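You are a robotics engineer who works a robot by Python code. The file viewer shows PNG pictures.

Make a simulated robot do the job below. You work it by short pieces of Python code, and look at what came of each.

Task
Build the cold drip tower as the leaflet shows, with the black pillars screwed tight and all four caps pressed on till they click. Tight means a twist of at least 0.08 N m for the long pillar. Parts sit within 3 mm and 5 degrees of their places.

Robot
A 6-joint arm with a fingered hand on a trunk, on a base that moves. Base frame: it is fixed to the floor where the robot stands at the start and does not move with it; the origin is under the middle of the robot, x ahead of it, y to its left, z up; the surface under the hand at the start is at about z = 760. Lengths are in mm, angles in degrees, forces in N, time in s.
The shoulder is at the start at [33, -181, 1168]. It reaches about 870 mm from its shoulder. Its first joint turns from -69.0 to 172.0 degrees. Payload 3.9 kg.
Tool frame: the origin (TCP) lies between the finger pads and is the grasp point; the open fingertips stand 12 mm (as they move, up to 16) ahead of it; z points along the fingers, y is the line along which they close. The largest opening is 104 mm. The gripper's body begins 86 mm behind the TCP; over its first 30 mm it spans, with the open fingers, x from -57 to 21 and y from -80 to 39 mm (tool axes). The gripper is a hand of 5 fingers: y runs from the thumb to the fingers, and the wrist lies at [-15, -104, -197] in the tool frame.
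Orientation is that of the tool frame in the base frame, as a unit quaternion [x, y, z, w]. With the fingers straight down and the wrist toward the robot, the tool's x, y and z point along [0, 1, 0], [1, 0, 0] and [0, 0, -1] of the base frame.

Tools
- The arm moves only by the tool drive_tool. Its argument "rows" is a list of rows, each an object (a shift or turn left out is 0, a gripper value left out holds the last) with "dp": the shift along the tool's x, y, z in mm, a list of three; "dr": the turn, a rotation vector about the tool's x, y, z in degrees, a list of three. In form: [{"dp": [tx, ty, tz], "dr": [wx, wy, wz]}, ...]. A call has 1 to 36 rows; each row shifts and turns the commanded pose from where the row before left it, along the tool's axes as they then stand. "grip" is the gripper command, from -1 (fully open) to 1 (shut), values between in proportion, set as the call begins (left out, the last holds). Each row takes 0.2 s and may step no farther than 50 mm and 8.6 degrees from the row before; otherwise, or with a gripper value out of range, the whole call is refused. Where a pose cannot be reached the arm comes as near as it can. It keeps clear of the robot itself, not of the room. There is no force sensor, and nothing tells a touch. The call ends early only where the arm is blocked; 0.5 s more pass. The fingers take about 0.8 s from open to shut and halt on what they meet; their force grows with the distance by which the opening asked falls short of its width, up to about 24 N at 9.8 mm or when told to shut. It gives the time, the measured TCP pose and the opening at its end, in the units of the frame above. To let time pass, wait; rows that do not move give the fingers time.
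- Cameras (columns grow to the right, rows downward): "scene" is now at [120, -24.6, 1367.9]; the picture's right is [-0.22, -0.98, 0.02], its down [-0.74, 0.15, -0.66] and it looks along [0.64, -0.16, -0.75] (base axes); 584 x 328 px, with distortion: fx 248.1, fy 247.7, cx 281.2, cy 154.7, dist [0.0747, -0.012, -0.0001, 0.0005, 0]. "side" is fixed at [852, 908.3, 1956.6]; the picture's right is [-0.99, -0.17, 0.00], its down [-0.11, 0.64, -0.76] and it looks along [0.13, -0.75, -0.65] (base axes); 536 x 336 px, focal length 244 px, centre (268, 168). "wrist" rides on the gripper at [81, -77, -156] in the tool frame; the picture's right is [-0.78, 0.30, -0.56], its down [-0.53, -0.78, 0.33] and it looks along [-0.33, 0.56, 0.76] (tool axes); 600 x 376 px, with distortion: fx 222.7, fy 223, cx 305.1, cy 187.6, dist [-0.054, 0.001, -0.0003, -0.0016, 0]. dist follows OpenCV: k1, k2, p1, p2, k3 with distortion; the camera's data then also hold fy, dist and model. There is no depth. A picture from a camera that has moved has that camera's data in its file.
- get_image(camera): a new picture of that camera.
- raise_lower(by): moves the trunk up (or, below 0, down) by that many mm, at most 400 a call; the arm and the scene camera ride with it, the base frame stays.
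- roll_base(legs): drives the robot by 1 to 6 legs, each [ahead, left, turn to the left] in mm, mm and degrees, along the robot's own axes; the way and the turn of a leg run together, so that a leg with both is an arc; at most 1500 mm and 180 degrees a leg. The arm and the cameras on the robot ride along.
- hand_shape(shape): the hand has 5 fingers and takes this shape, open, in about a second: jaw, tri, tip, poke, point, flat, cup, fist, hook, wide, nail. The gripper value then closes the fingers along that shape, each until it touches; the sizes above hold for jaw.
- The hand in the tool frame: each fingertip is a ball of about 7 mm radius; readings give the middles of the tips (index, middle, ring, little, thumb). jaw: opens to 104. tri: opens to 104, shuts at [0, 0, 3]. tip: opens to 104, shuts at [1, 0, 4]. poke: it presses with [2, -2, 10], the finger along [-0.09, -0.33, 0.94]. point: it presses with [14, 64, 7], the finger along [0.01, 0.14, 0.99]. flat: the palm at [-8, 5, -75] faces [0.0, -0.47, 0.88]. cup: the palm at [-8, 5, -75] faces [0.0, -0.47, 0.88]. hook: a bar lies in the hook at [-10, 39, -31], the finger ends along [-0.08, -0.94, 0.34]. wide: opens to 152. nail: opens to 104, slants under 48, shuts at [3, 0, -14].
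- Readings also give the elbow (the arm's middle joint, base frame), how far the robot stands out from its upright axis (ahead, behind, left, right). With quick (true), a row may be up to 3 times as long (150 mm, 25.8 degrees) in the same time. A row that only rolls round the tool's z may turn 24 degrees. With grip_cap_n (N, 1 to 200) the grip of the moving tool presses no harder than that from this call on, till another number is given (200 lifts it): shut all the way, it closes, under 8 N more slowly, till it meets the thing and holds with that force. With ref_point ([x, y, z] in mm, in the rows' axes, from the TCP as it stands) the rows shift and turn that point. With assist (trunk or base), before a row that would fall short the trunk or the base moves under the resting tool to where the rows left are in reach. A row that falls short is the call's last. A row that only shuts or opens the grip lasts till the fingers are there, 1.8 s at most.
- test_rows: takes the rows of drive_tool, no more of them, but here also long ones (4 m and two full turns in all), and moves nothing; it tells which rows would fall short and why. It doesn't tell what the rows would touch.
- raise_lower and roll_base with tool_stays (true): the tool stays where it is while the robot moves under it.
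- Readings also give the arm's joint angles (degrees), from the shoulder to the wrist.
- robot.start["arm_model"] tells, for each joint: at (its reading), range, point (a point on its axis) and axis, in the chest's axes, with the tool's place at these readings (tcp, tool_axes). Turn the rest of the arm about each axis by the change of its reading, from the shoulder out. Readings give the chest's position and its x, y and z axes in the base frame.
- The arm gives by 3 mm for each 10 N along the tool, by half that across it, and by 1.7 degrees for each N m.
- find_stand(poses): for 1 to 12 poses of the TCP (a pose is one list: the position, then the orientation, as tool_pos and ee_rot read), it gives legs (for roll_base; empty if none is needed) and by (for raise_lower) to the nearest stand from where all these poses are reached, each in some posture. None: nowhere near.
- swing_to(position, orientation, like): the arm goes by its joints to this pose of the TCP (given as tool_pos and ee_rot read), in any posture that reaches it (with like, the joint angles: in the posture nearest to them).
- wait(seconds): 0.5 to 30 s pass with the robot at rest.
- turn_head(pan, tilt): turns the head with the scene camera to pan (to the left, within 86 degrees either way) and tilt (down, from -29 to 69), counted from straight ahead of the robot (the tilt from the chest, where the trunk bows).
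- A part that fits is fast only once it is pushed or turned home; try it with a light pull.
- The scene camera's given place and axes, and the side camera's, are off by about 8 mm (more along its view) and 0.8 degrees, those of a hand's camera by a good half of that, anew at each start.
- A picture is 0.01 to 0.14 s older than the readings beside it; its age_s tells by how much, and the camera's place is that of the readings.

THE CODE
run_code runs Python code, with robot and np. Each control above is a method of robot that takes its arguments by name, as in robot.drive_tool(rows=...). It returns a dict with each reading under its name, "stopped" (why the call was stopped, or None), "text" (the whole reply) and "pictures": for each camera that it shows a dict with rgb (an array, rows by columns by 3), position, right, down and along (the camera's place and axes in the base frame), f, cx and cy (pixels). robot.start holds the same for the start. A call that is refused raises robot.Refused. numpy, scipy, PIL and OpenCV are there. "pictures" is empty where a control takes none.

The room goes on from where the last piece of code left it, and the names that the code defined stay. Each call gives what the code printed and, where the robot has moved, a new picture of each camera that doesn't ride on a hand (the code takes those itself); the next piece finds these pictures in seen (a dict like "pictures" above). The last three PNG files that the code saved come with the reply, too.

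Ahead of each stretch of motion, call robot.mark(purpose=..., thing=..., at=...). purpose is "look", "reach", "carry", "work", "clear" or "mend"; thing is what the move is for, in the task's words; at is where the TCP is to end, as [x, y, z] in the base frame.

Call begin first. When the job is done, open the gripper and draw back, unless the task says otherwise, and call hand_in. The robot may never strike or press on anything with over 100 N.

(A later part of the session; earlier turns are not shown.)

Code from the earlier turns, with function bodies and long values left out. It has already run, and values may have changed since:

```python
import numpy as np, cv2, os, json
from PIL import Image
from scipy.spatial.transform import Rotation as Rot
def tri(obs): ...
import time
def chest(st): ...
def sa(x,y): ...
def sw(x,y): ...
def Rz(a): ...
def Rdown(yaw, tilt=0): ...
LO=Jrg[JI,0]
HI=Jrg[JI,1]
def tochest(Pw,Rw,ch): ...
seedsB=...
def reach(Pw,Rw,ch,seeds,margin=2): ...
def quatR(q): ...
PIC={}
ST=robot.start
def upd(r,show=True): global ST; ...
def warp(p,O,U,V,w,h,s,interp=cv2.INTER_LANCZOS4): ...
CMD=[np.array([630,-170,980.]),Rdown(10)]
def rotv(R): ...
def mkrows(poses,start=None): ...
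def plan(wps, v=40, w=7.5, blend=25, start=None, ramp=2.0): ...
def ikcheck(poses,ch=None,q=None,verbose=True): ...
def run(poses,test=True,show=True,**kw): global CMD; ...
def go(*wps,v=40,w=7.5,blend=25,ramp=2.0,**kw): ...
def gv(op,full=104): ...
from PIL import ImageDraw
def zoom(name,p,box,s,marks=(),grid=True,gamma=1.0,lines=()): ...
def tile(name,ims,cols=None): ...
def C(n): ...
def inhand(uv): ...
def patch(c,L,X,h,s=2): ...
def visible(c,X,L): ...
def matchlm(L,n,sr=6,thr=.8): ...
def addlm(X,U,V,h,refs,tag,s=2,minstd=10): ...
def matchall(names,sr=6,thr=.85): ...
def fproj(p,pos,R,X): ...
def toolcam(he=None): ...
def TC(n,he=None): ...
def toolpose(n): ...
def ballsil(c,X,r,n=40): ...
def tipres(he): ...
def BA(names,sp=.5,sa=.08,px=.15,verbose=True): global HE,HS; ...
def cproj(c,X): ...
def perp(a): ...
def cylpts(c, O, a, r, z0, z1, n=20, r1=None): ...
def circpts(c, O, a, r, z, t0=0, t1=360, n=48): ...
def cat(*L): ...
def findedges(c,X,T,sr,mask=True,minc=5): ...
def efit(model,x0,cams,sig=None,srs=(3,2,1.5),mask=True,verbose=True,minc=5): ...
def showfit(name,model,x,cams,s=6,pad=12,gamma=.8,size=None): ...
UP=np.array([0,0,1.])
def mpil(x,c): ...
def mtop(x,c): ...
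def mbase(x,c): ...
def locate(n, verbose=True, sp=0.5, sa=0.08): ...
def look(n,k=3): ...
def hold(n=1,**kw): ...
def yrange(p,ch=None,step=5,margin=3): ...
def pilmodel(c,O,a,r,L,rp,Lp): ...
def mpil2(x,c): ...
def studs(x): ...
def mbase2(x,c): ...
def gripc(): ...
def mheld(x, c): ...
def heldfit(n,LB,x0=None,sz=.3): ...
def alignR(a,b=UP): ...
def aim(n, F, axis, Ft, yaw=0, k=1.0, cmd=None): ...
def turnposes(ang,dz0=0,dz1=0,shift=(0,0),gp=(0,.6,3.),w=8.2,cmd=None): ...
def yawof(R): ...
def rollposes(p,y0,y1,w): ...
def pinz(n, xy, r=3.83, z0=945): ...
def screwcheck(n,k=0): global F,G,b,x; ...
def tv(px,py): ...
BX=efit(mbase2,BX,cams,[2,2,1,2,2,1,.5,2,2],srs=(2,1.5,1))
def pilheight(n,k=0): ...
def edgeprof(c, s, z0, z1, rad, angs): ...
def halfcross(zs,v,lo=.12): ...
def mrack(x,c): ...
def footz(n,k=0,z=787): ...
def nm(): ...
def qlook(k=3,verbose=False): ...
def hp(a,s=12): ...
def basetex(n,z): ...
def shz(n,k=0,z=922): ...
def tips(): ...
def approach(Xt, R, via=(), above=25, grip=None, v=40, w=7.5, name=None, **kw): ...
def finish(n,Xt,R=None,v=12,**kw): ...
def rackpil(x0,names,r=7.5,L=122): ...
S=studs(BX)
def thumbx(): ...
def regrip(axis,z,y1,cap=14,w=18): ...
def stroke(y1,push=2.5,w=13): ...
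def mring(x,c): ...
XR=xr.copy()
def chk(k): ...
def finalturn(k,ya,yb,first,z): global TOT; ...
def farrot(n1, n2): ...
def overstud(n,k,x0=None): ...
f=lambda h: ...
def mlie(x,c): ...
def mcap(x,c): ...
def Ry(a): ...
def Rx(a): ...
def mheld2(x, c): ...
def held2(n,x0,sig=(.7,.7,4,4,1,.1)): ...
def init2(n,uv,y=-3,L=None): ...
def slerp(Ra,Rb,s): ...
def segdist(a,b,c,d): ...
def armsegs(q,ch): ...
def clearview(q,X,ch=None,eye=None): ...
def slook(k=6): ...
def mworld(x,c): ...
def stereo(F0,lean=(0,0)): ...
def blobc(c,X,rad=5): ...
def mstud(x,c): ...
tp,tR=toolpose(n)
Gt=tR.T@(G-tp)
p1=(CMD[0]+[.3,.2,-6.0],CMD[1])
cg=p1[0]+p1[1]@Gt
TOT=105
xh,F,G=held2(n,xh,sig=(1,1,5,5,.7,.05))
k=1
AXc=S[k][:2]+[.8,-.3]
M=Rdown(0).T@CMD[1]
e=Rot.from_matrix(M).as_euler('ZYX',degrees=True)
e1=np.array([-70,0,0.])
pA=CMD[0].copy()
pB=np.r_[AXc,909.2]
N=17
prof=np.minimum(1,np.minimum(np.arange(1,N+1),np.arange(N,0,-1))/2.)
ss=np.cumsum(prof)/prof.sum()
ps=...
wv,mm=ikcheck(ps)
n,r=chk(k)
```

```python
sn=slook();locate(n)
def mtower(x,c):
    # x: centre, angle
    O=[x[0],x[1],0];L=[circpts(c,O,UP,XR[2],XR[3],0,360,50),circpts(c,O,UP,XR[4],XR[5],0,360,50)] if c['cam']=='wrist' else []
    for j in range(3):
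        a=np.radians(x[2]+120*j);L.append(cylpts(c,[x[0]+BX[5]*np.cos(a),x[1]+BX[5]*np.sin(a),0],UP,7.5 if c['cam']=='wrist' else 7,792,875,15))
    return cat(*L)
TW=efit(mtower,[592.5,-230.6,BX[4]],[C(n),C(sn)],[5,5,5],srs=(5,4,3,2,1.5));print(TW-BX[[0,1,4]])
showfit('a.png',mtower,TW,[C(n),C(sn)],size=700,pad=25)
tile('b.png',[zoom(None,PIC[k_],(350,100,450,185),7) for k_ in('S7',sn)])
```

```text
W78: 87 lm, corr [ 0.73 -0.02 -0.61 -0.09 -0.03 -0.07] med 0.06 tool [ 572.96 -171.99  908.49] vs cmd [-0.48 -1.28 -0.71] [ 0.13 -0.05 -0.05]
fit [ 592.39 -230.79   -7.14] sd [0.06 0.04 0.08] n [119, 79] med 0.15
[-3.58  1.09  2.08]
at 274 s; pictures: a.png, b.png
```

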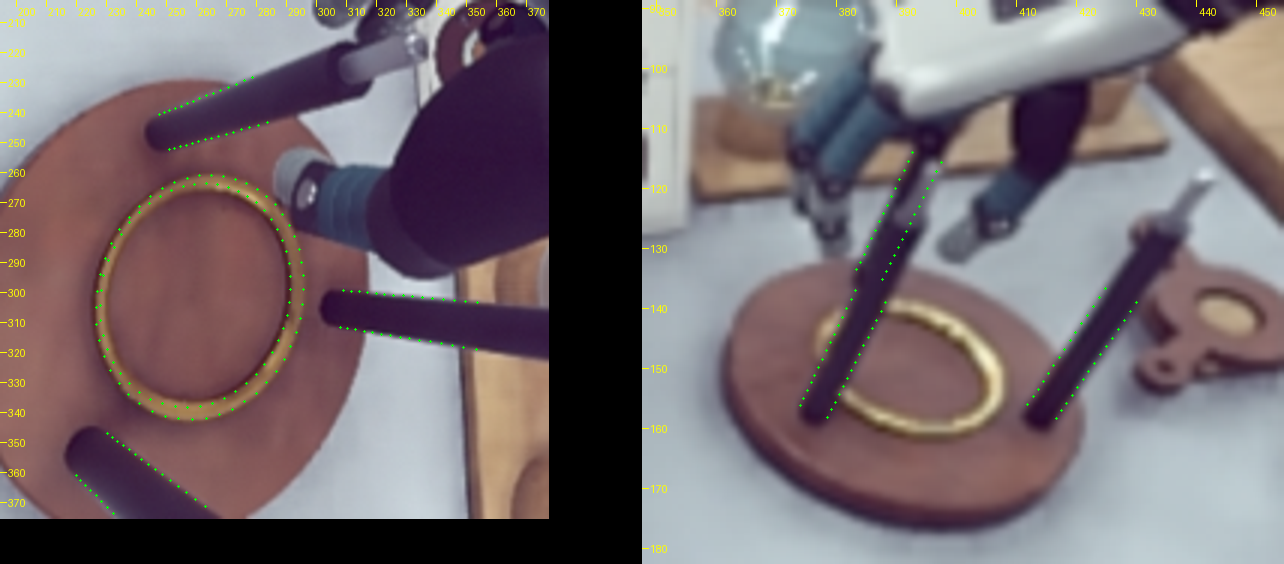

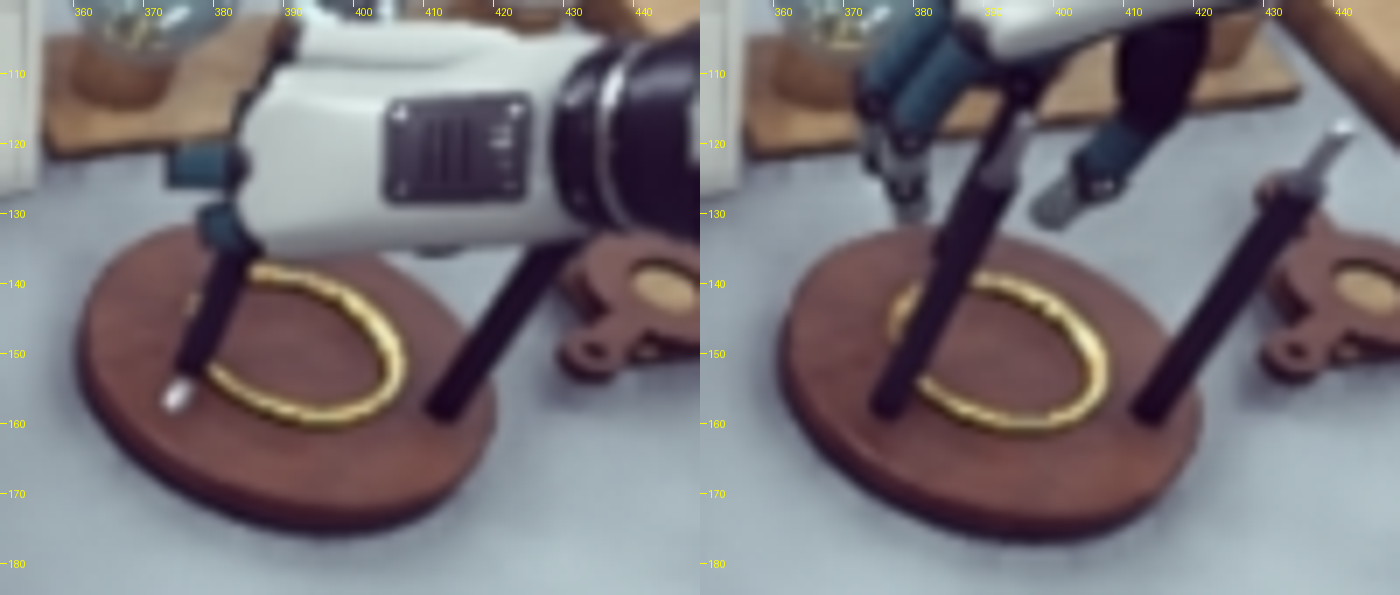

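```python
BX[[0,1,4]]=TW;XR[:2]=TW[:2];S=studs(BX);print(S)
AXc=S[k][:2]+[.7,0];yr=yrange((*AXc,905),step=2,margin=2);print(yr)
ya,yb=min(yr[-1][1],74),max(yr[-1][0],-84)
run([(np.r_[AXc,909.2],CMD[1])],grip=gv(26),show=False)
upd(robot.drive_tool(rows=[{'dp':[0,0,0]}],grip=1,grip_cap_n=11),False)
stroke(yb,push=2.5);TOT+=70-yb;n,r=chk(k);print(ST['opening'])
for i in range(3):
    if abs(thumbx())>3 or np.abs(r).max()>2: break
    regrip(AXc,909.5-TOT/360*1.25,ya,cap=11);stroke(yb,push=2.5);TOT+=ya-yb;n,r=chk(k)
```

```text
[array([ 657.63, -238.96,    0.  ]), array([ 566.84, -170.2 ,    0.  ]), array([ 552.69, -283.21,    0.  ])]
[(-84, 78)]
W79 tot 259 yaw -84 foot 787.42 sh 923.64 ring [0.72 0.12] err [-1.91  0.68  1.16] [-0.15 -0.3   0.19] tips [9.0, -7.5, -0.2]
6.6
W80 tot 417 yaw -84 foot 786.75 sh 923.61 ring [0.52 0.01] err [-0.01  0.43  1.41] [-0.14 -0.05  0.1 ] tips [9.0, -8.8, -1.5]
W81 tot 575 yaw -84 foot 785.75 sh 923.23 ring [ 0.47 -0.27] err [-0.32  0.17  2.13] [-0.07  0.26  0.22] tips [10.0, -9.5, -1.3]
W82 tot 733 yaw -84 foot 785.89 sh 922.81 ring [0.64 0.03] err [-0.56  0.68  1.64] [-0.08  0.08  0.46] tips [7.9, -9.7, -1.9]
at 302 s; pictures: scene, side
```

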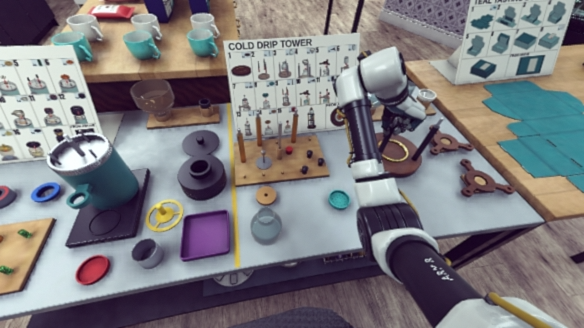

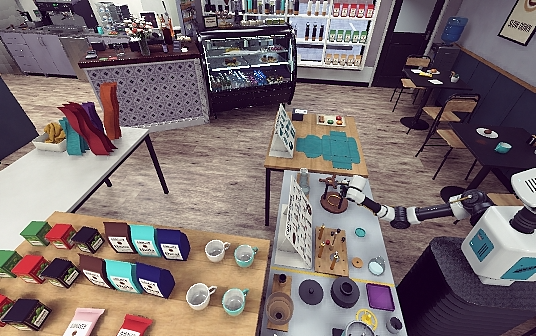

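```python
good=True
for i in range(4):
    regrip(AXc,909.5-TOT/360*1.25,ya,cap=11);stroke(yb,push=2.5);TOT+=ya-yb;n,r=chk(k)
    if abs(thumbx())>3.2 or np.abs(r).max()>2: good=False;break
if good:
    ok,n=finalturn(k,ya,yb,100,909.5-TOT/360*1.25);print(ok)
zoom('a.png',PIC[n],(235,200,350,270),6,gamma=.8);
```

```text
W83 tot 891 yaw -84 foot 785.44 sh 922.61 ring [ 0.39 -0.02] err [-1.05  0.65  2.59] [-0.1   0.24  0.53] tips [9.3, -9.4, -1.2]
W84 tot 1049 yaw -84 foot 784.92 sh 921.32 ring [0.71 0.  ] err [-0.48 -0.07  1.25] [-0.2   0.15  0.58] tips [9.4, -8.9, -2.4]
W85 tot 1207 yaw -84 foot 784.58 sh 922.03 ring [ 0.49 -0.05] err [-1.29  0.29  1.8 ] [-0.05 -0.09  0.5 ] tips [8.6, -9.2, -0.6]
W86 tot 1365 yaw -84 foot 783.94 sh 921.4 ring [0.88 0.08] err [ 0.13 -0.09  1.74] [-0.03 -0.02  0.62] tips [8.6, -9.5, -1.0]
W87 tot 1465 yaw -26 foot 782.99 sh 920.85 ring [-0.28  0.25] err [-3.82  1.24  2.89] [-0.08  0.26  0.9 ] tips [9.9, -10.7, 0.2]
W88 tot 1500 yaw -61 foot 784.01 sh 921.67 ring [0.5  0.22] err [-2.36  1.93  2.4 ] [-0.08  0.46  0.84] tips [12.0, -9.0, -2.6]
W89 tot 1518 yaw -79 foot 783.78 sh 921.77 ring [0.95 0.07] err [0.57 2.62 1.42] [-0.29  0.28  0.96] tips [10.1, -8.0, -5.8]
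True
at 342 s; pictures: scene, side, a.png
```

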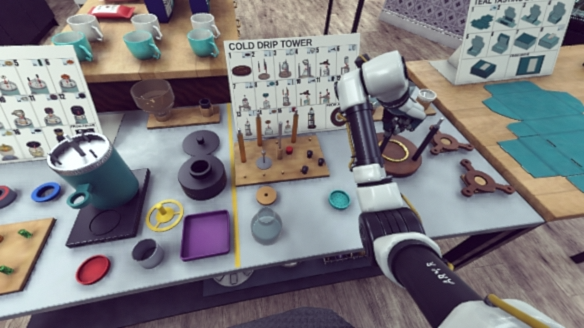

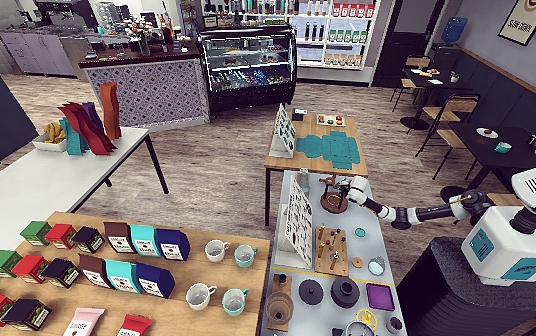

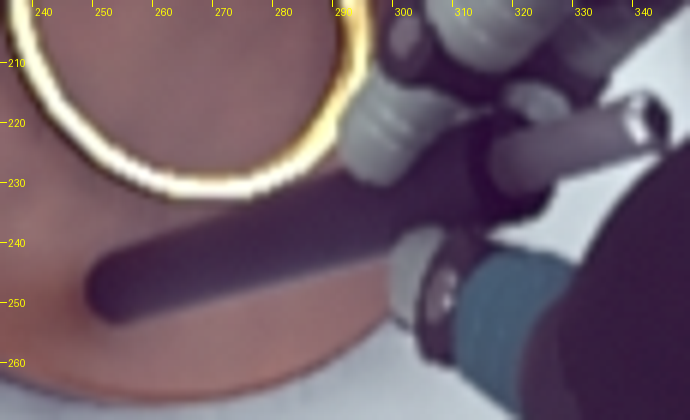

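```python
n1=n
robot.mark(purpose='clear',thing='black pillar',at=[*AXc,975])
hold(1,grip=gv(40));n2,r=chk(k)
print('spring',rotv(toolpose(n2)[1]@toolpose(n1)[1].T),farrot(n1,n2))
def side(c,O,r,z0,z1,s=5):
    # view on the upright plane through O that faces the camera
    O=np.array([O[0],O[1],0.]);d=O-c['position'];d[2]=0;d/=np.linalg.norm(d);u=np.array([d[1],-d[0],0])
    im=Image.fromarray(warp(c,O-u*r+[0,0,z1],u,[0,0,-1],2*r,z1-z0,s,cv2.INTER_CUBIC));dr=ImageDraw.Draw(im)
    for z in range(int(z0//10+1)*10,int(z1),10): dr.line([0,(z1-z)*s,8,(z1-z)*s],fill=(255,0,0));dr.text((10,(z1-z)*s-5),str(z),fill=(255,0,0))
    for x_ in range(-int(r//10)*10,int(r)+1,10): dr.line([(x_+r)*s,0,(x_+r)*s,8],fill=(255,0,0));dr.text(((x_+r)*s-5,10),str(x_),fill=(255,0,0))
    return im
print(tri([(C('W1'),sw(188,305)),(C('S0'),sa(228,905)),(C('S2'),(265,213.5))]))
tile('a.png',[side(C(n_),(408,192),70,720,900,4) for n_ in('W1','W69','W47','S0','S2','W78')],3)
```

```text
t 343.1 stop None pos [568.5, -169.9, 903.0] err [0.96 0.3  0.74] rot err [-0.25  0.21  0.93] open 40.1 j [41.6, 15.4, 0.0, 86.1, -25.3, -111.0, 62.9]
W90 tot 1518 yaw -79 foot 783.16 sh 922.9 ring [ 0.63 -0.06] err [0.21 0.17 0.78] [-0.17  0.19  0.8 ] tips [9.0, -8.6, 0.2]
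spring [ 0.12 -0.09 -0.16] (array([ 0.08, -0.04, -0.17]), 128)
(array([393.69, 186.11, 845.13]), [array([ 0.5, -0. ]), array([-0.3, -0.8]), array([0.1, 0.8])])
at 343 s; pictures: scene, side, a.png
```

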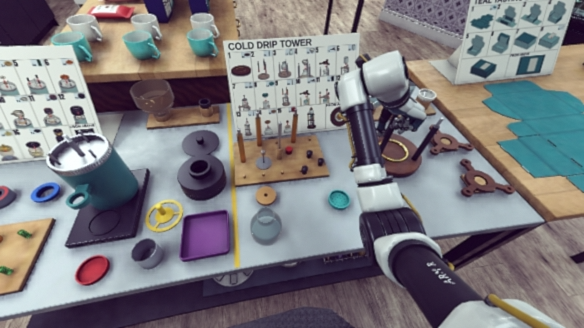

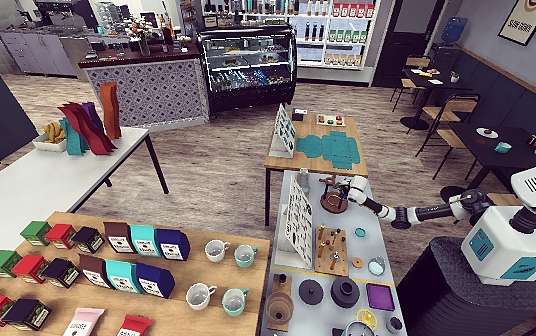

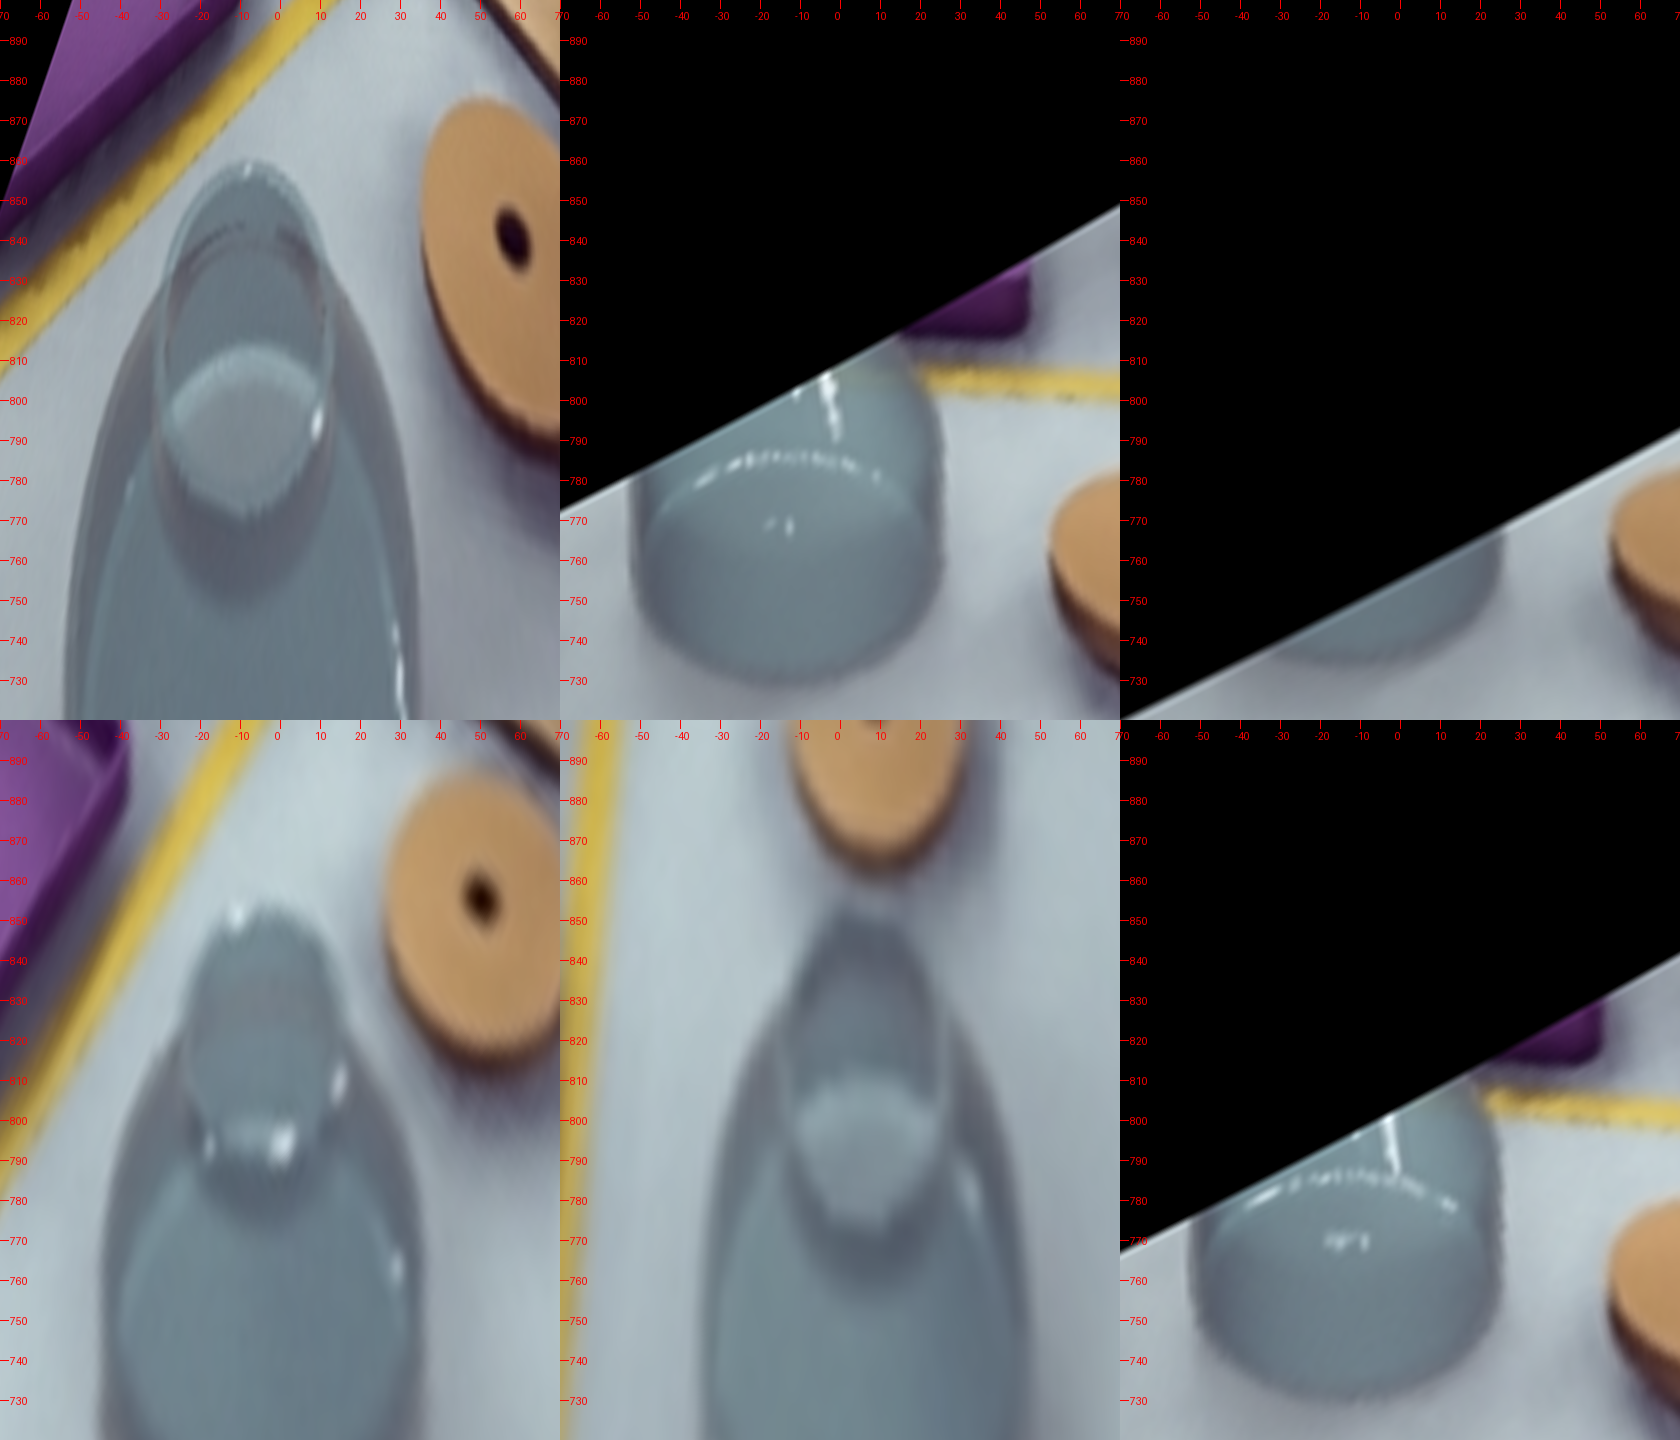

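```python
robot.mark(purpose='work',thing='black pillar',at=[*AXc,903])
regrip(AXc+[.6,0],904.3,0,cap=200);print(tips())
stroke(-45,push=2.5,w=9);n1,r=chk(k)
if thumbx()>-5.5: stroke(-58,push=0,w=7);n1,r=chk(k)
robot.mark(purpose='clear',thing='black pillar',at=[*AXc,975])
hold(1,grip=gv(40));n2,r=chk(k)
print('spring',rotv(toolpose(n2)[1]@toolpose(n1)[1].T),farrot(n1,n2))
def mcar(x,c):
    O=[x[0],x[1],0];return cat(circpts(c,O,UP,x[2],x[3],110,250,16),cylpts(c,O,UP,x[4],770,785,5),circpts(c,O,UP,x[4]-1,766,-70,70,16))
cams=[C(n_) for n_ in('W1','W69','W78','S0','S2')]
XC=efit(mcar,[394,187,22,845,39.5],cams,[4,4,2,4,2],srs=(3,2,1.5))
showfit('a.png',mcar,XC,cams[:2]+cams[3:],size=500,pad=10)
```

```text
[[8.8, 10.3, 2.6], [-7.9, 9.1, 3.3], [-0.5, -12.9, 1.8]]
W91 tot 1518 yaw -45 foot 783.3 sh 921.43 ring [0.47 0.25] err [-4.26 -0.75  0.34] [-0.29 -0.02  0.53] tips [10.1, -8.3, -3.9]
W92 tot 1518 yaw -58 foot 783.98 sh 921.74 ring [0.68 0.4 ] err [-2.76 -1.09  0.34] [-0.33  0.13  0.94] tips [7.6, -9.8, -8.3]
t 351.1 stop None pos [568.6, -170.6, 901.8] err [ 0.46 -0.4   0.  ] rot err [-0.33 -0.09  0.99] open 39.3 j [35.7, 20.2, 0.0, 96.1, -13.1, -105.1, 48.8]
W93 tot 1518 yaw -58 foot 783.82 sh 923.84 ring [0.6  0.34] err [-0.45  0.    0.61] [-0.27  0.01  0.86] tips [9.6, -9.3, 0.3]
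spring [ 0.07 -0.12 -0.07] (array([ 0.04, -0.18, -0.05]), 109)
fit [394.18 186.27  20.11 847.17  39.81] sd [0.08 0.12 0.27 0.63 0.08] n [40, 25, 23, 42, 42] med 0.47
at 351 s; pictures: scene, side, a.png
```

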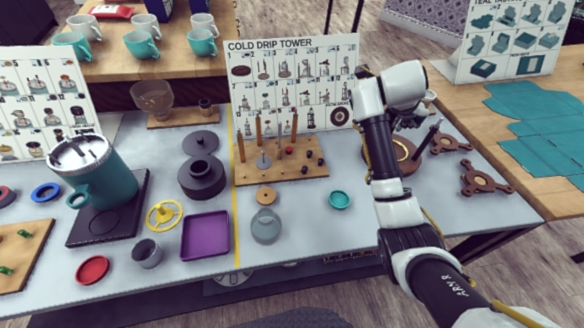

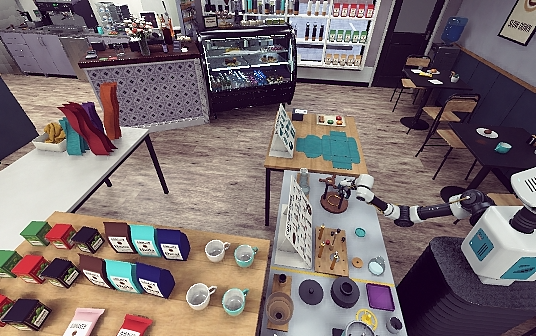

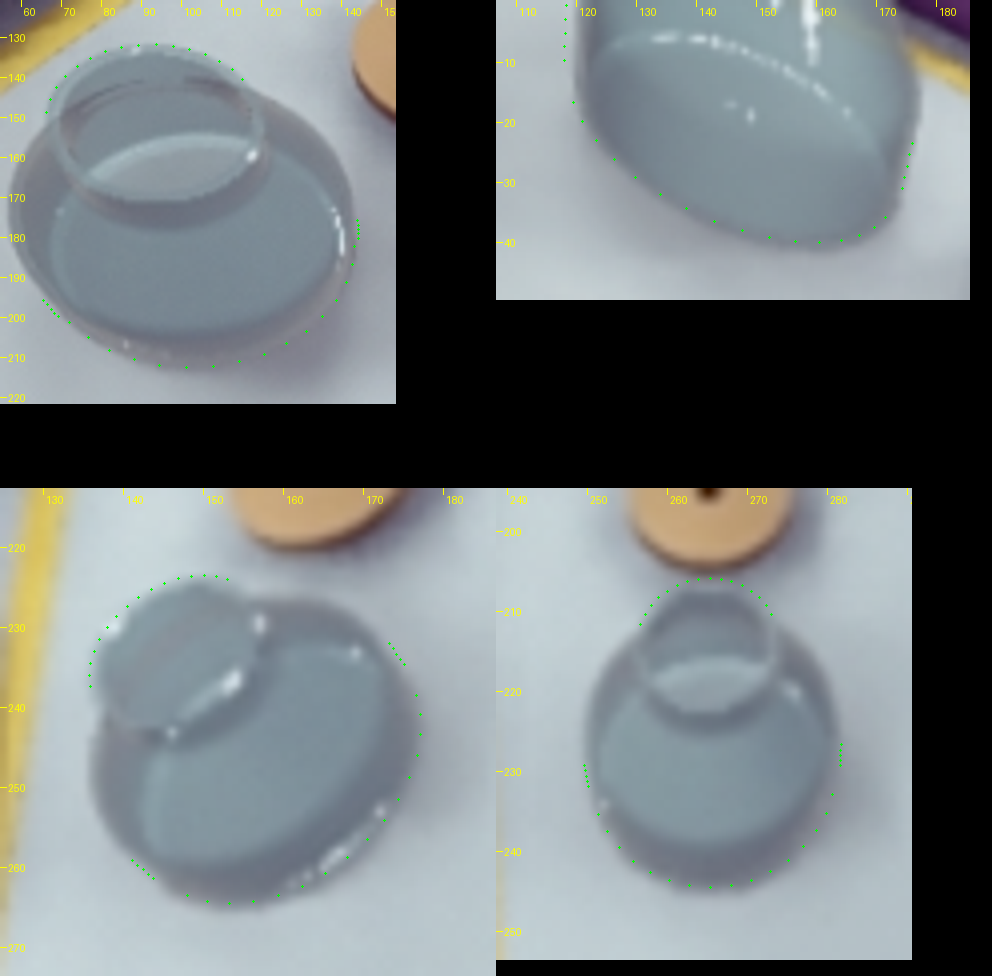

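```python
def handmodel(ft):
    ft=np.array(ft,float);caps=[]
    MCP=np.array([[13,29,-65],[-7,31,-64],[-27,29,-65],[-46,24,-69.]]);LL=[(40,46),(43,47),(40,46),(33,38)]
    for m,t,(a,b_) in zip(MCP,ft[:4],LL):
        d=t-m;D=np.linalg.norm(d);u=d/D;nrm=np.cross(u,[1,0,0]);nrm/=np.linalg.norm(nrm)
        b_=b_*(.95 if D>55 else .62);xx=np.clip((a*a-b_*b_+D*D)/(2*D),-a,a);pip=m+u*xx+nrm*np.sqrt(a*a-xx*xx)
        caps+=[(m,pip,10),(pip,t,8),(m,m+[-(m[0]+15)*.2,-55,-55],13)]
    t=ft[4];ip=t+np.array([2,-12,-22]);mp=np.array([4,(t[1]-12-42)/2-6,-55]);caps+=[(t,ip,8),(ip,mp,10),(mp,np.array([3,-33,-100]),16)]
    return caps
def drawhand(c,tp,tR,ft):
    L=[]
    for a,b_,r in handmodel(ft):
        A,B=tp+tR@a,tp+tR@b_;L.append(cproj(c,cylpts(c,A,B-A,r,0,np.linalg.norm(B-A),12)[0]))
    return L
sn=slook();n=qlook()
ims=[]
for s_,w_,bx in((sn,n,(350,55,440,150)),('S9','W78',(360,65,440,150)) if 'S9' in PIC and abs(PIC['S9']['st']['time']-PIC['W78']['st']['time'])<.1 else ('S10','W78',(360,65,440,150))):
    ims.append(zoom(None,C(s_),bx,8,lines=drawhand(C(s_),*toolpose(w_),PIC[w_]['st']['fingertips']),gamma=.7))
ims.append(zoom(None,C('W2t'),(260,130,470,340),4,lines=drawhand(C('W2t'),*toolpose('W2t'),PIC['W2t']['st']['fingertips']),gamma=.7))
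tile('a.png',ims)
```

```text
at 351 s; pictures: none, as the robot has not moved
```

View /workdir/runs/start0/a.png

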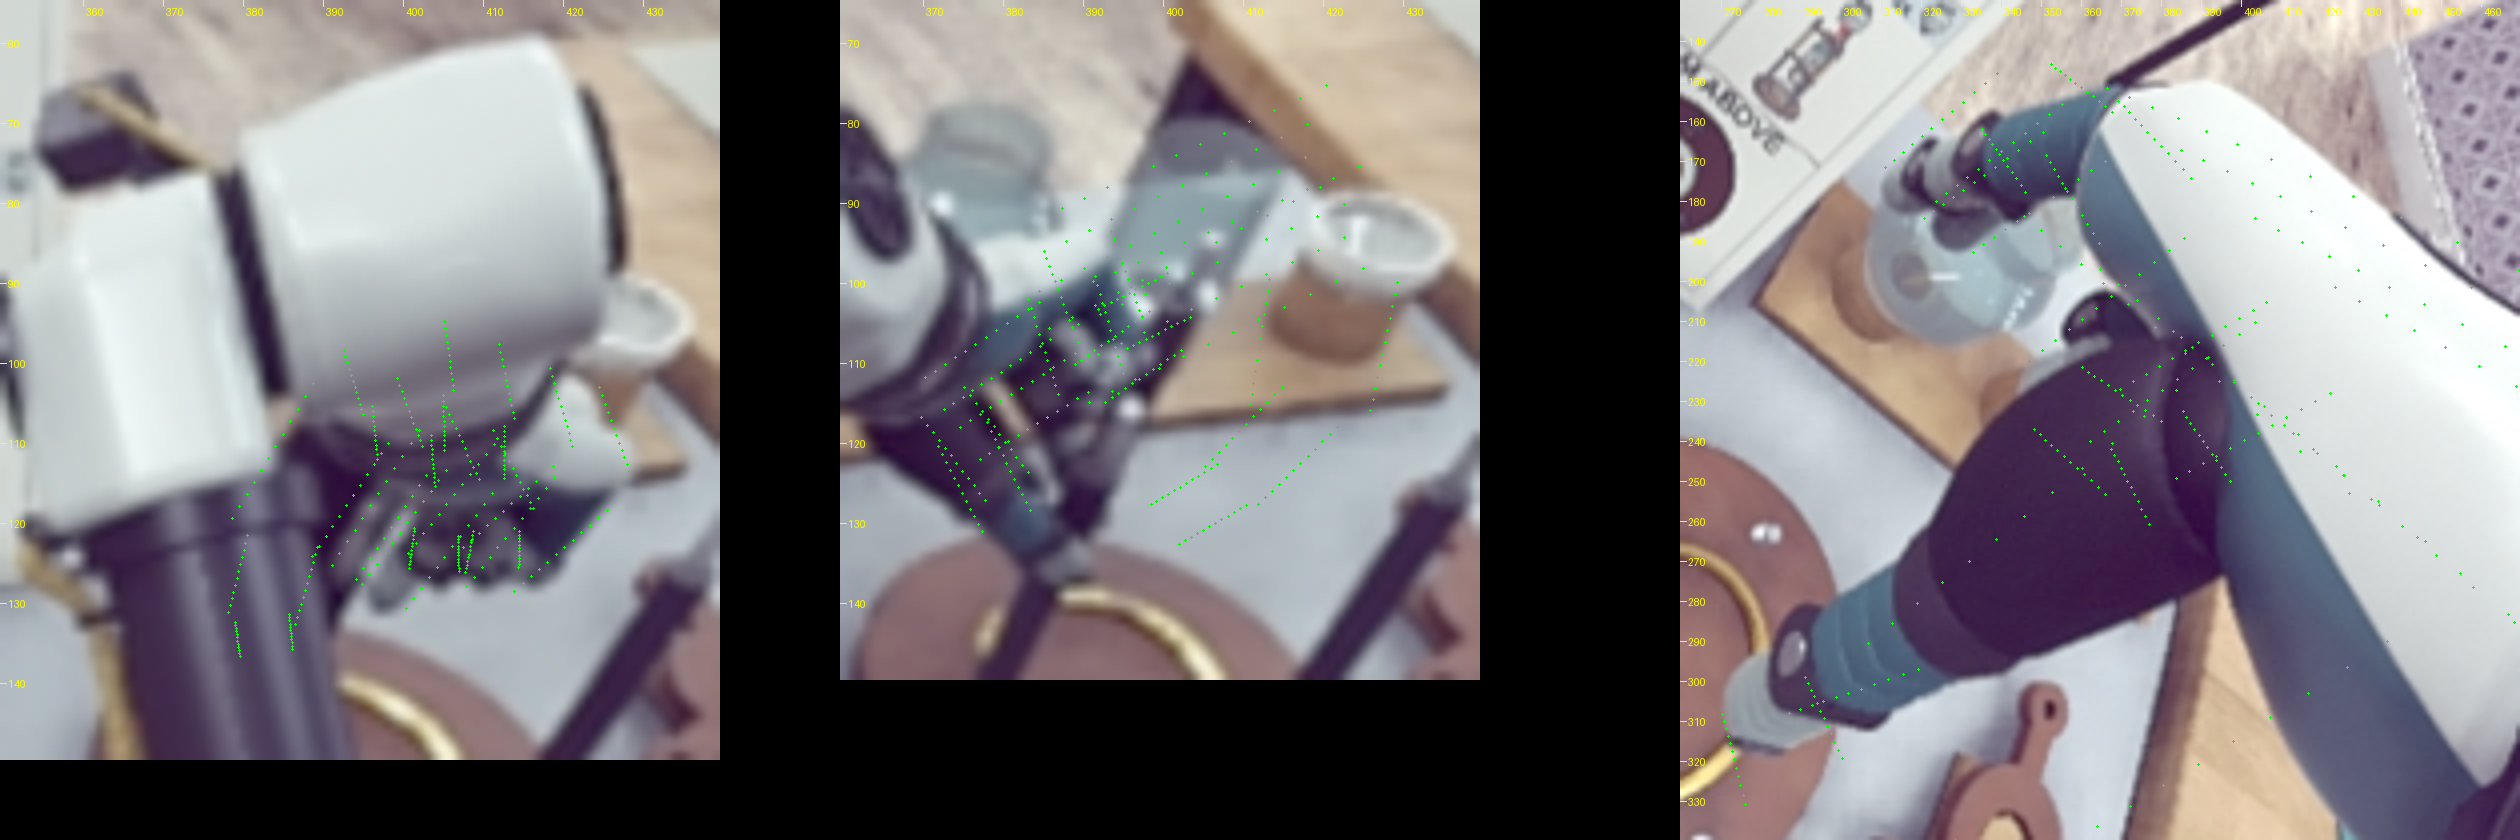

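```python
print([(k_,PIC[k_]['st']['time']) for k_ in PIC if k_[0]=='S'],PIC['W78']['st']['time'])
c=C('S11');tp,tR=toolpose('W78')
grid=[cproj(c,np.array([tp+tR@np.array([0,y_,z_]) for y_ in range(-60,61,20) for z_ in range(-120,21,20)]))]
tile('a.png',[zoom(None,c,(360,65,440,150),10,lines=drawhand(c,tp,tR,PIC['W78']['st']['fingertips']),gamma=.7),zoom(None,c,(360,65,440,150),10,marks=grid[0],gamma=.7)])
print(tR.T@(c['position']-tp),cproj(c,tp))
```

```text
[('S0', 0.0), ('S1', 2.3), ('S2', 9.9), ('S3', 57.4), ('S4', 247.4), ('S5', 255.3), ('S6', 259.8), ('S7', 262.5), ('S8', 263.3), ('S9', 264.3), ('S10', 268.6), ('S11', 273.6), ('S12', 351.1)] 273.6
[ 549.48  196.86 -459.79] [[389.71 127.61]]
at 351 s; pictures: a.png
```

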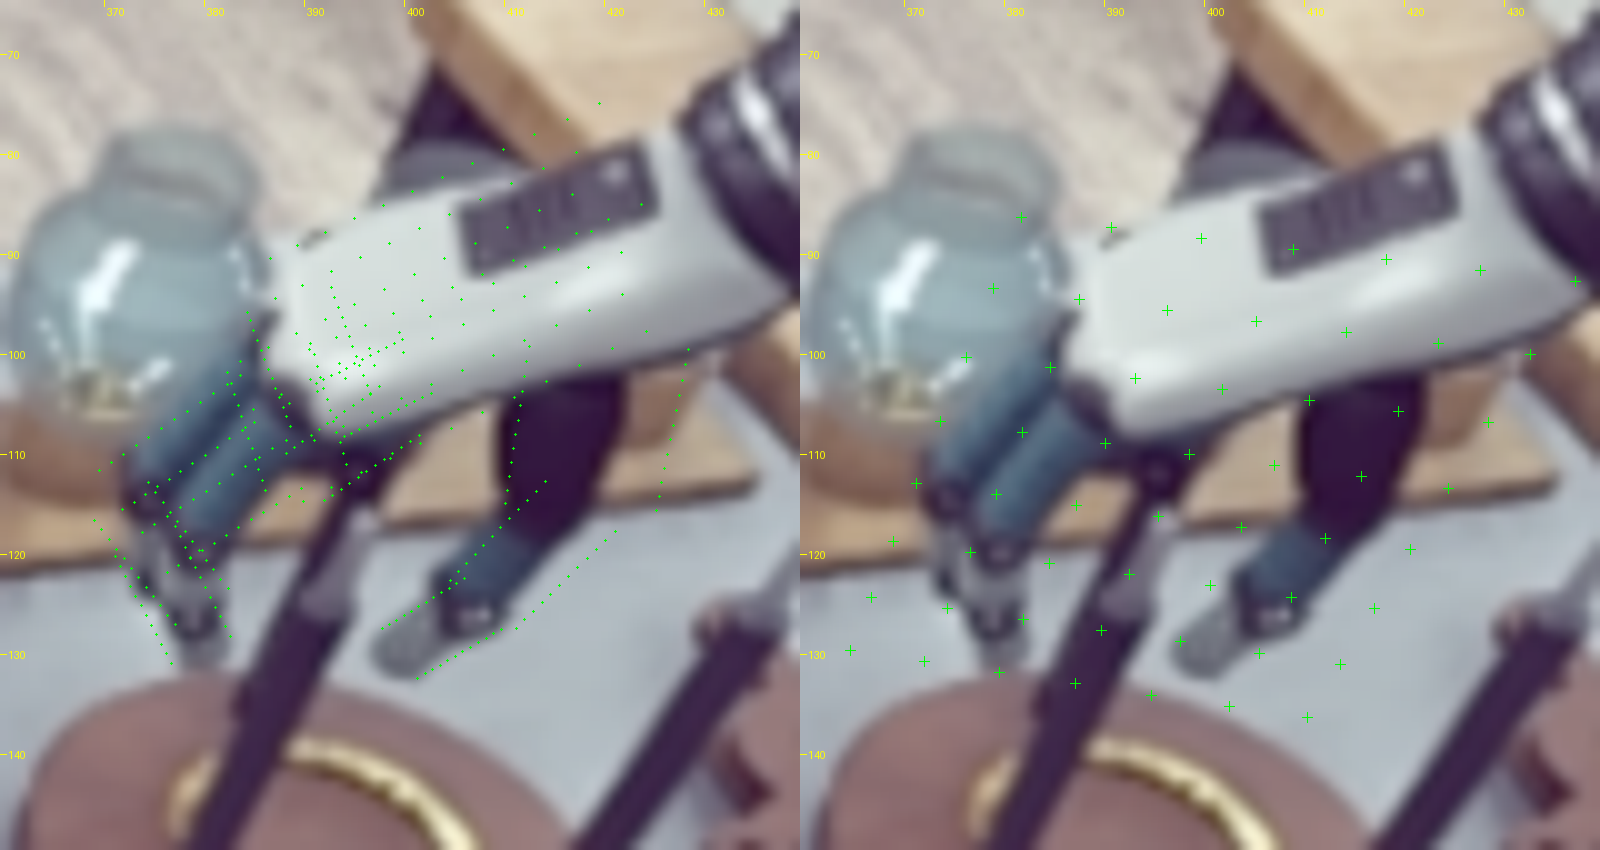

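```python
def handmodel(ft):
    ft=np.array(ft,float);caps=[]
    MCP=np.array([[13,27,-66],[-7,29,-65],[-27,27,-66],[-46,22,-70.]]);LL=[(38,44),(41,45),(38,44),(32,37)]
    for m,t,(a,b_) in zip(MCP,ft[:4],LL):
        d=t-m;D=np.linalg.norm(d);u=d/D;nrm=np.cross(u,[1,0,0]);nrm/=np.linalg.norm(nrm)
        b_=b_*(.95 if D>55 else .62);xx=np.clip((a*a-b_*b_+D*D)/(2*D),-a,a);pip=m+u*xx+nrm*np.sqrt(a*a-xx*xx)
        caps+=[(m,pip,10),(pip,t,8),(m,m+[-(m[0]+15)*.2,-65,-45],13)]
    t=ft[4];ip=np.array([2,t[1]*.75-19,-15]);mp=np.array([4,t[1]*.45-31,-43]);caps+=[(t,ip,8.5),(ip,mp,10),(mp,np.array([3,-30,-85]),16)]
    return caps
def curstand(): 
    s=ST['robot x, y, heading'];return s
def standch(x,y,h,dz=0):
    cp,Cc=chest(ST);s=curstand();R=Rz(h-s[2]);return R@(cp-np.array([s[0],s[1],0]))+np.array([x,y,dz]),R@Cc
def margins(poses,ch):
    Q=reach(np.array([p for p,_ in poses],float),[R for _,R in poses],ch,seedsB[:3],0)
    return np.nan_to_num(np.minimum(Q-LO,HI-Q).min(1),nan=-1),Q
def scan(poses,xs,ys,hs,dzs,top_=8,minm=4):
    S_=[(x,y,h,dz) for x in xs for y in ys for h in hs for dz in dzs];Pc=[];Rc=[]
    for s in S_:
        a,b_=tochest(np.array([p for p,_ in poses],float),[R for _,R in poses],standch(*s));Pc.append(a);Rc.append(b_)
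    Q=reach(np.vstack(Pc),np.vstack(Rc),(np.zeros(3),np.eye(3)),seedsB[:3],0)
    M=np.nan_to_num(np.minimum(Q-LO,HI-Q).min(1),nan=-1).reshape(len(S_),-1).min(1);cs=curstand()
    cost=[np.hypot(s[0]-cs[0],s[1]-cs[1])+5*abs(s[2]-cs[2])+abs(s[3]) for s in S_]
    o=[i for i in np.argsort(cost) if M[i]>=minm][:top_];print([(S_[i],round(M[i])) for i in o]);return
print(curstand())
for yw in(0,26,45,60):
    print(yw);scan([((394,186,842),Rdown(yw)),((394,186,900),Rdown(yw))],[-100,-50,5],range(220,521,40),[5,20],[0,80],6)
print('place');scan([((592,-231,864),Rdown(26)),((592,-231,950),Rdown(26)),((592,-231,1038),Rdown(26))],[5],range(100,421,40),[-10,5,20],[0,80],30)
```

```text
[6.4, 220.1, 4.8]
0
[((-50, 340, 5, 0), 5), ((-50, 260, 20, 0), 5), ((-100, 340, 5, 0), 9), ((-100, 260, 20, 0), 7), ((-100, 380, 5, 0), 7), ((-50, 420, 5, 0), 6)]
26
[((-100, 300, 5, 0), 4), ((-100, 340, 5, 0), 5), ((-50, 380, 5, 0), 6), ((-50, 300, 5, 80), 10), ((-100, 220, 20, 0), 4), ((-100, 260, 20, 0), 5)]
45
[((-50, 260, 5, 80), 8), ((5, 300, 5, 80), 7), ((-100, 340, 5, 0), 5), ((-50, 380, 5, 0), 9), ((-50, 300, 5, 80), 11), ((-100, 260, 20, 0), 10)]
60
[((-50, 340, 5, 0), 6), ((-50, 260, 5, 80), 5), ((5, 300, 5, 80), 6), ((-100, 340, 5, 0), 4), ((-50, 380, 5, 0), 14), ((-50, 300, 5, 80), 8)]
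place
[((5, 220, 5, 0), 14), ((5, 260, 5, 0), 14), ((5, 180, 5, 0), 13), ((5, 220, -10, 0), 12), ((5, 300, 5, 0), 15), ((5, 140, 5, 0), 11), ((5, 220, 5, 80), 25), ((5, 260, -10, 0), 15), ((5, 180, -10, 0), 9), ((5, 340, 5, 0), 18), ((5, 260, 5, 80), 25), ((5, 100, 5, 0), 8), ((5, 180, 5, 80), 24), ((5, 140, -10, 0), 7), ((5, 220, -10, 80), 19), ((5, 300, 5, 80), 24), ((5, 140, 5, 80), 22), ((5, 260, -10, 80), 22), ((5, 100, -10, 0), 5), ((5, 180, -10, 80), 17), ((5, 100, 5, 80), 19), ((5, 140, -10, 80), 15), ((5, 100, -10, 80), 13)]
at 351 s; pictures: none, as the robot has not moved
```

```python
for yw in(45,60):
    print(yw);scan([((394,186,842),Rdown(yw)),((394,186,900),Rdown(yw)),((592,-231,864),Rdown(26)),((592,-231,1038),Rdown(26))],[5],range(220,381,20),[5],[80,120,160],10,6)
robot.mark(purpose='clear',thing='black pillar',at=(CMD[0]+[0,0,120]).tolist())
r=upd(robot.raise_lower(by=120));print(r['text'])
n=qlook(verbose=True)
```

```text
45
[((5, 280, 5, 80), 7), ((5, 300, 5, 80), 7), ((5, 280, 5, 120), 10)]
60
[((5, 260, 5, 120), 9), ((5, 280, 5, 120), 10), ((5, 240, 5, 160), 7), ((5, 260, 5, 160), 12)]
t 353.2 stop None pos [568.4, -170.7, 1020.4] q [0.959, 0.284, 0.0, 0.003] open 39.2 j [34.1, 18.3, 0.0, 90.3, -14.9, -101.8, 48.5]
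time: 353.2
tool_pos: [568.4, -170.7, 1020.4]
ee_rot: [0.959, 0.284, 0.0, 0.003]
opening: 39.2
shape: tri
fingertips: [[9.6, 27.1, 4.1], [-9.3, 27.8, 4.6], [-25.5, -7.1, -54.8], [-36.3, -8.8, -62.8], [0.3, -27.4, 3.0]]
joint angles: [34.1, 18.3, 0.0, 90.3, -14.9, -101.8, 48.5]
elbow: [243.4, -47.2, 1046.8]
trunk travel left (down, up): [-395.0, 62.0]
robot x, y, heading: [6.4, 220.1, 4.8]
stands out: [566.0, 294.0, 284.0, 499.0]
chest position: [-16.0, 212.6, 1290.9]
chest axes: [[0.9964, 0.0842, -0.0128], [-0.0842, 0.9964, 0.003], [0.013, -0.0019, 0.9999]]
head pan, tilt: [-12.7, 43.8]
W95: 69 lm, corr [ 0.45 -0.24  0.01  0.05  0.03  0.01] med 0.14 tool [ 567.15 -170.49 1020.26] vs cmd [ -0.99  -0.29 118.46] [-0.23  0.03  0.88]
at 353 s; pictures: scene, side
```

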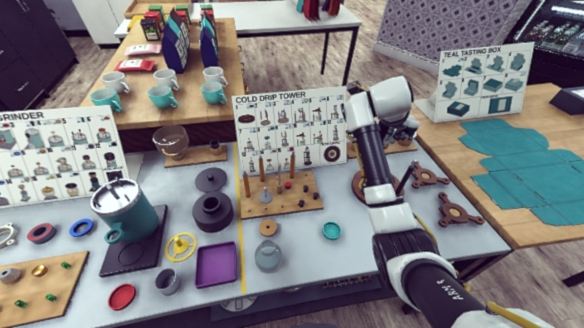

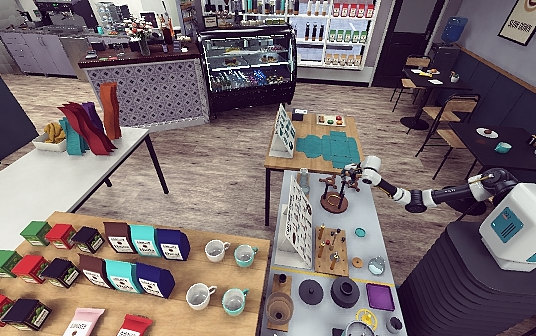

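```python
import re,ast
def sync(verbose=True):
    global CMD
    A=[];B=[];ft=np.array(ST['fingertips'])
    for d in([900.3,0,0],[-900.6,0,0],[0,900.2,0],[0,-900.7,0],[0,0,900.4],[0,0,-900.9],[0,0,0]):
        t=robot.test_rows(rows=[{'dp':d}])['text'];m=re.search(r'\(base frame\): (\[\[.*?\]\])',t)
        B.append(np.array(ast.literal_eval(m.group(1))));A.append(ft+d)
    A=np.vstack(A);B=np.vstack(B);r,_=Rot.align_vectors(B-B.mean(0),A-A.mean(0));R=r.as_matrix();p=B.mean(0)-R@A.mean(0)
    if verbose: print('cmd',p,'yaw',round(yawof(R),2),'vs mine',p-CMD[0],rotv(R@CMD[1].T),'vs reading',p-ST['tool_pos'],rotv(R@quatR(ST['ee_rot']).T))
    CMD=[p,R]
CMD=[CMD[0]+[0,0,120],CMD[1]];t=time.time();sync();print(time.time()-t)
for yw in(26,45,60):
    print(yw);scan([((394,186,842),Rdown(yw)),((394,186,900),Rdown(yw)),((592,-231,864),Rdown(26)),((592,-231,1038),Rdown(26))],[5],range(220,401,20),[5],[0],10,5)
```

```text
cmd [ 568.02 -170.58 1021.9 ] yaw -57.36 vs mine [-0.13 -0.38  0.1 ] [-0.12  0.    0.64] vs reading [-0.38  0.12  1.5 ] [ 0.21  0.1  -0.36]
6.945369720458984
26
[]
45
[((5, 260, 5, 0), 5)]
60
[((5, 240, 5, 0), 6), ((5, 260, 5, 0), 10)]
at 353 s; pictures: scene, side
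```

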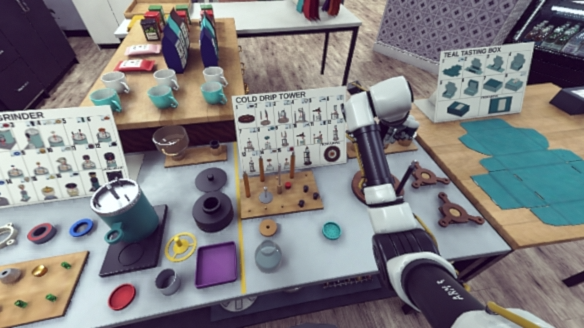

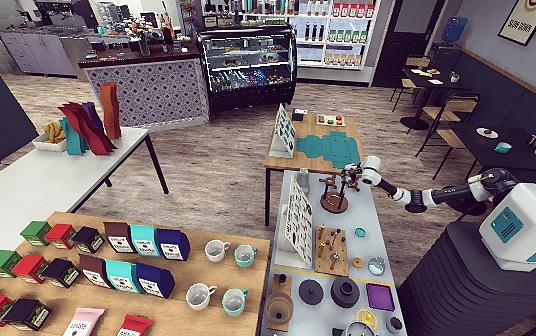

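```python
for yw in(55,65,75,85):
    m,Q=margins([((394,186,842),Rdown(yw)),((394,186,900),Rdown(yw)),((420,100,1000),Rdown(yw))],chest(ST));print(yw,m,Q[0].round())
g=np.array([394.2,186.3,843.]);R=Rdown(72)
ps=plan([(np.array([520,-40,1000.]),Rdown(15)),(np.array([440,130,925.]),Rdown(62)),(g+[0,0,50],R),(g,R)],blend=18,w=8.3);print(len(ps));ikcheck(ps)
print(robot.test_rows(rows=mkrows(ps))['text'])
```

```text
55 [ 2.14 -1.   -1.  ] [ -1. -21. 116.   9. -91. -53.]
65 [ 5.41  2.27 -1.  ] [  1. -18. 114.  15. -96. -59.]
75 [ 7.92  3.51 -1.  ] [   4.  -15.  112.   20. -101.  -65.]
85 [ 8.54 -1.   -1.  ] [   7.  -13.  109.   24. -106.  -71.]
20
ik worst 0.02 margin 5.8 end [   3.  -16.  113.   19. -100.  -63.]
would fall short: row 17, 18, 19, 20 (row 17: the arm would meet the robot's body; short by 10.0 mm and 1.0 degrees; another posture of the arm reaches the last pose; with assist the robot looks for a place from which the rows are in reach)
fingertips at the last pose, as now bent (base frame): [[394.0, 214.0, 839.0], [412.0, 210.0, 839.0], [416.0, 172.0, 898.0], [426.0, 166.0, 905.0], [386.0, 159.0, 840.0]]
at 353 s; pictures: scene, side
```

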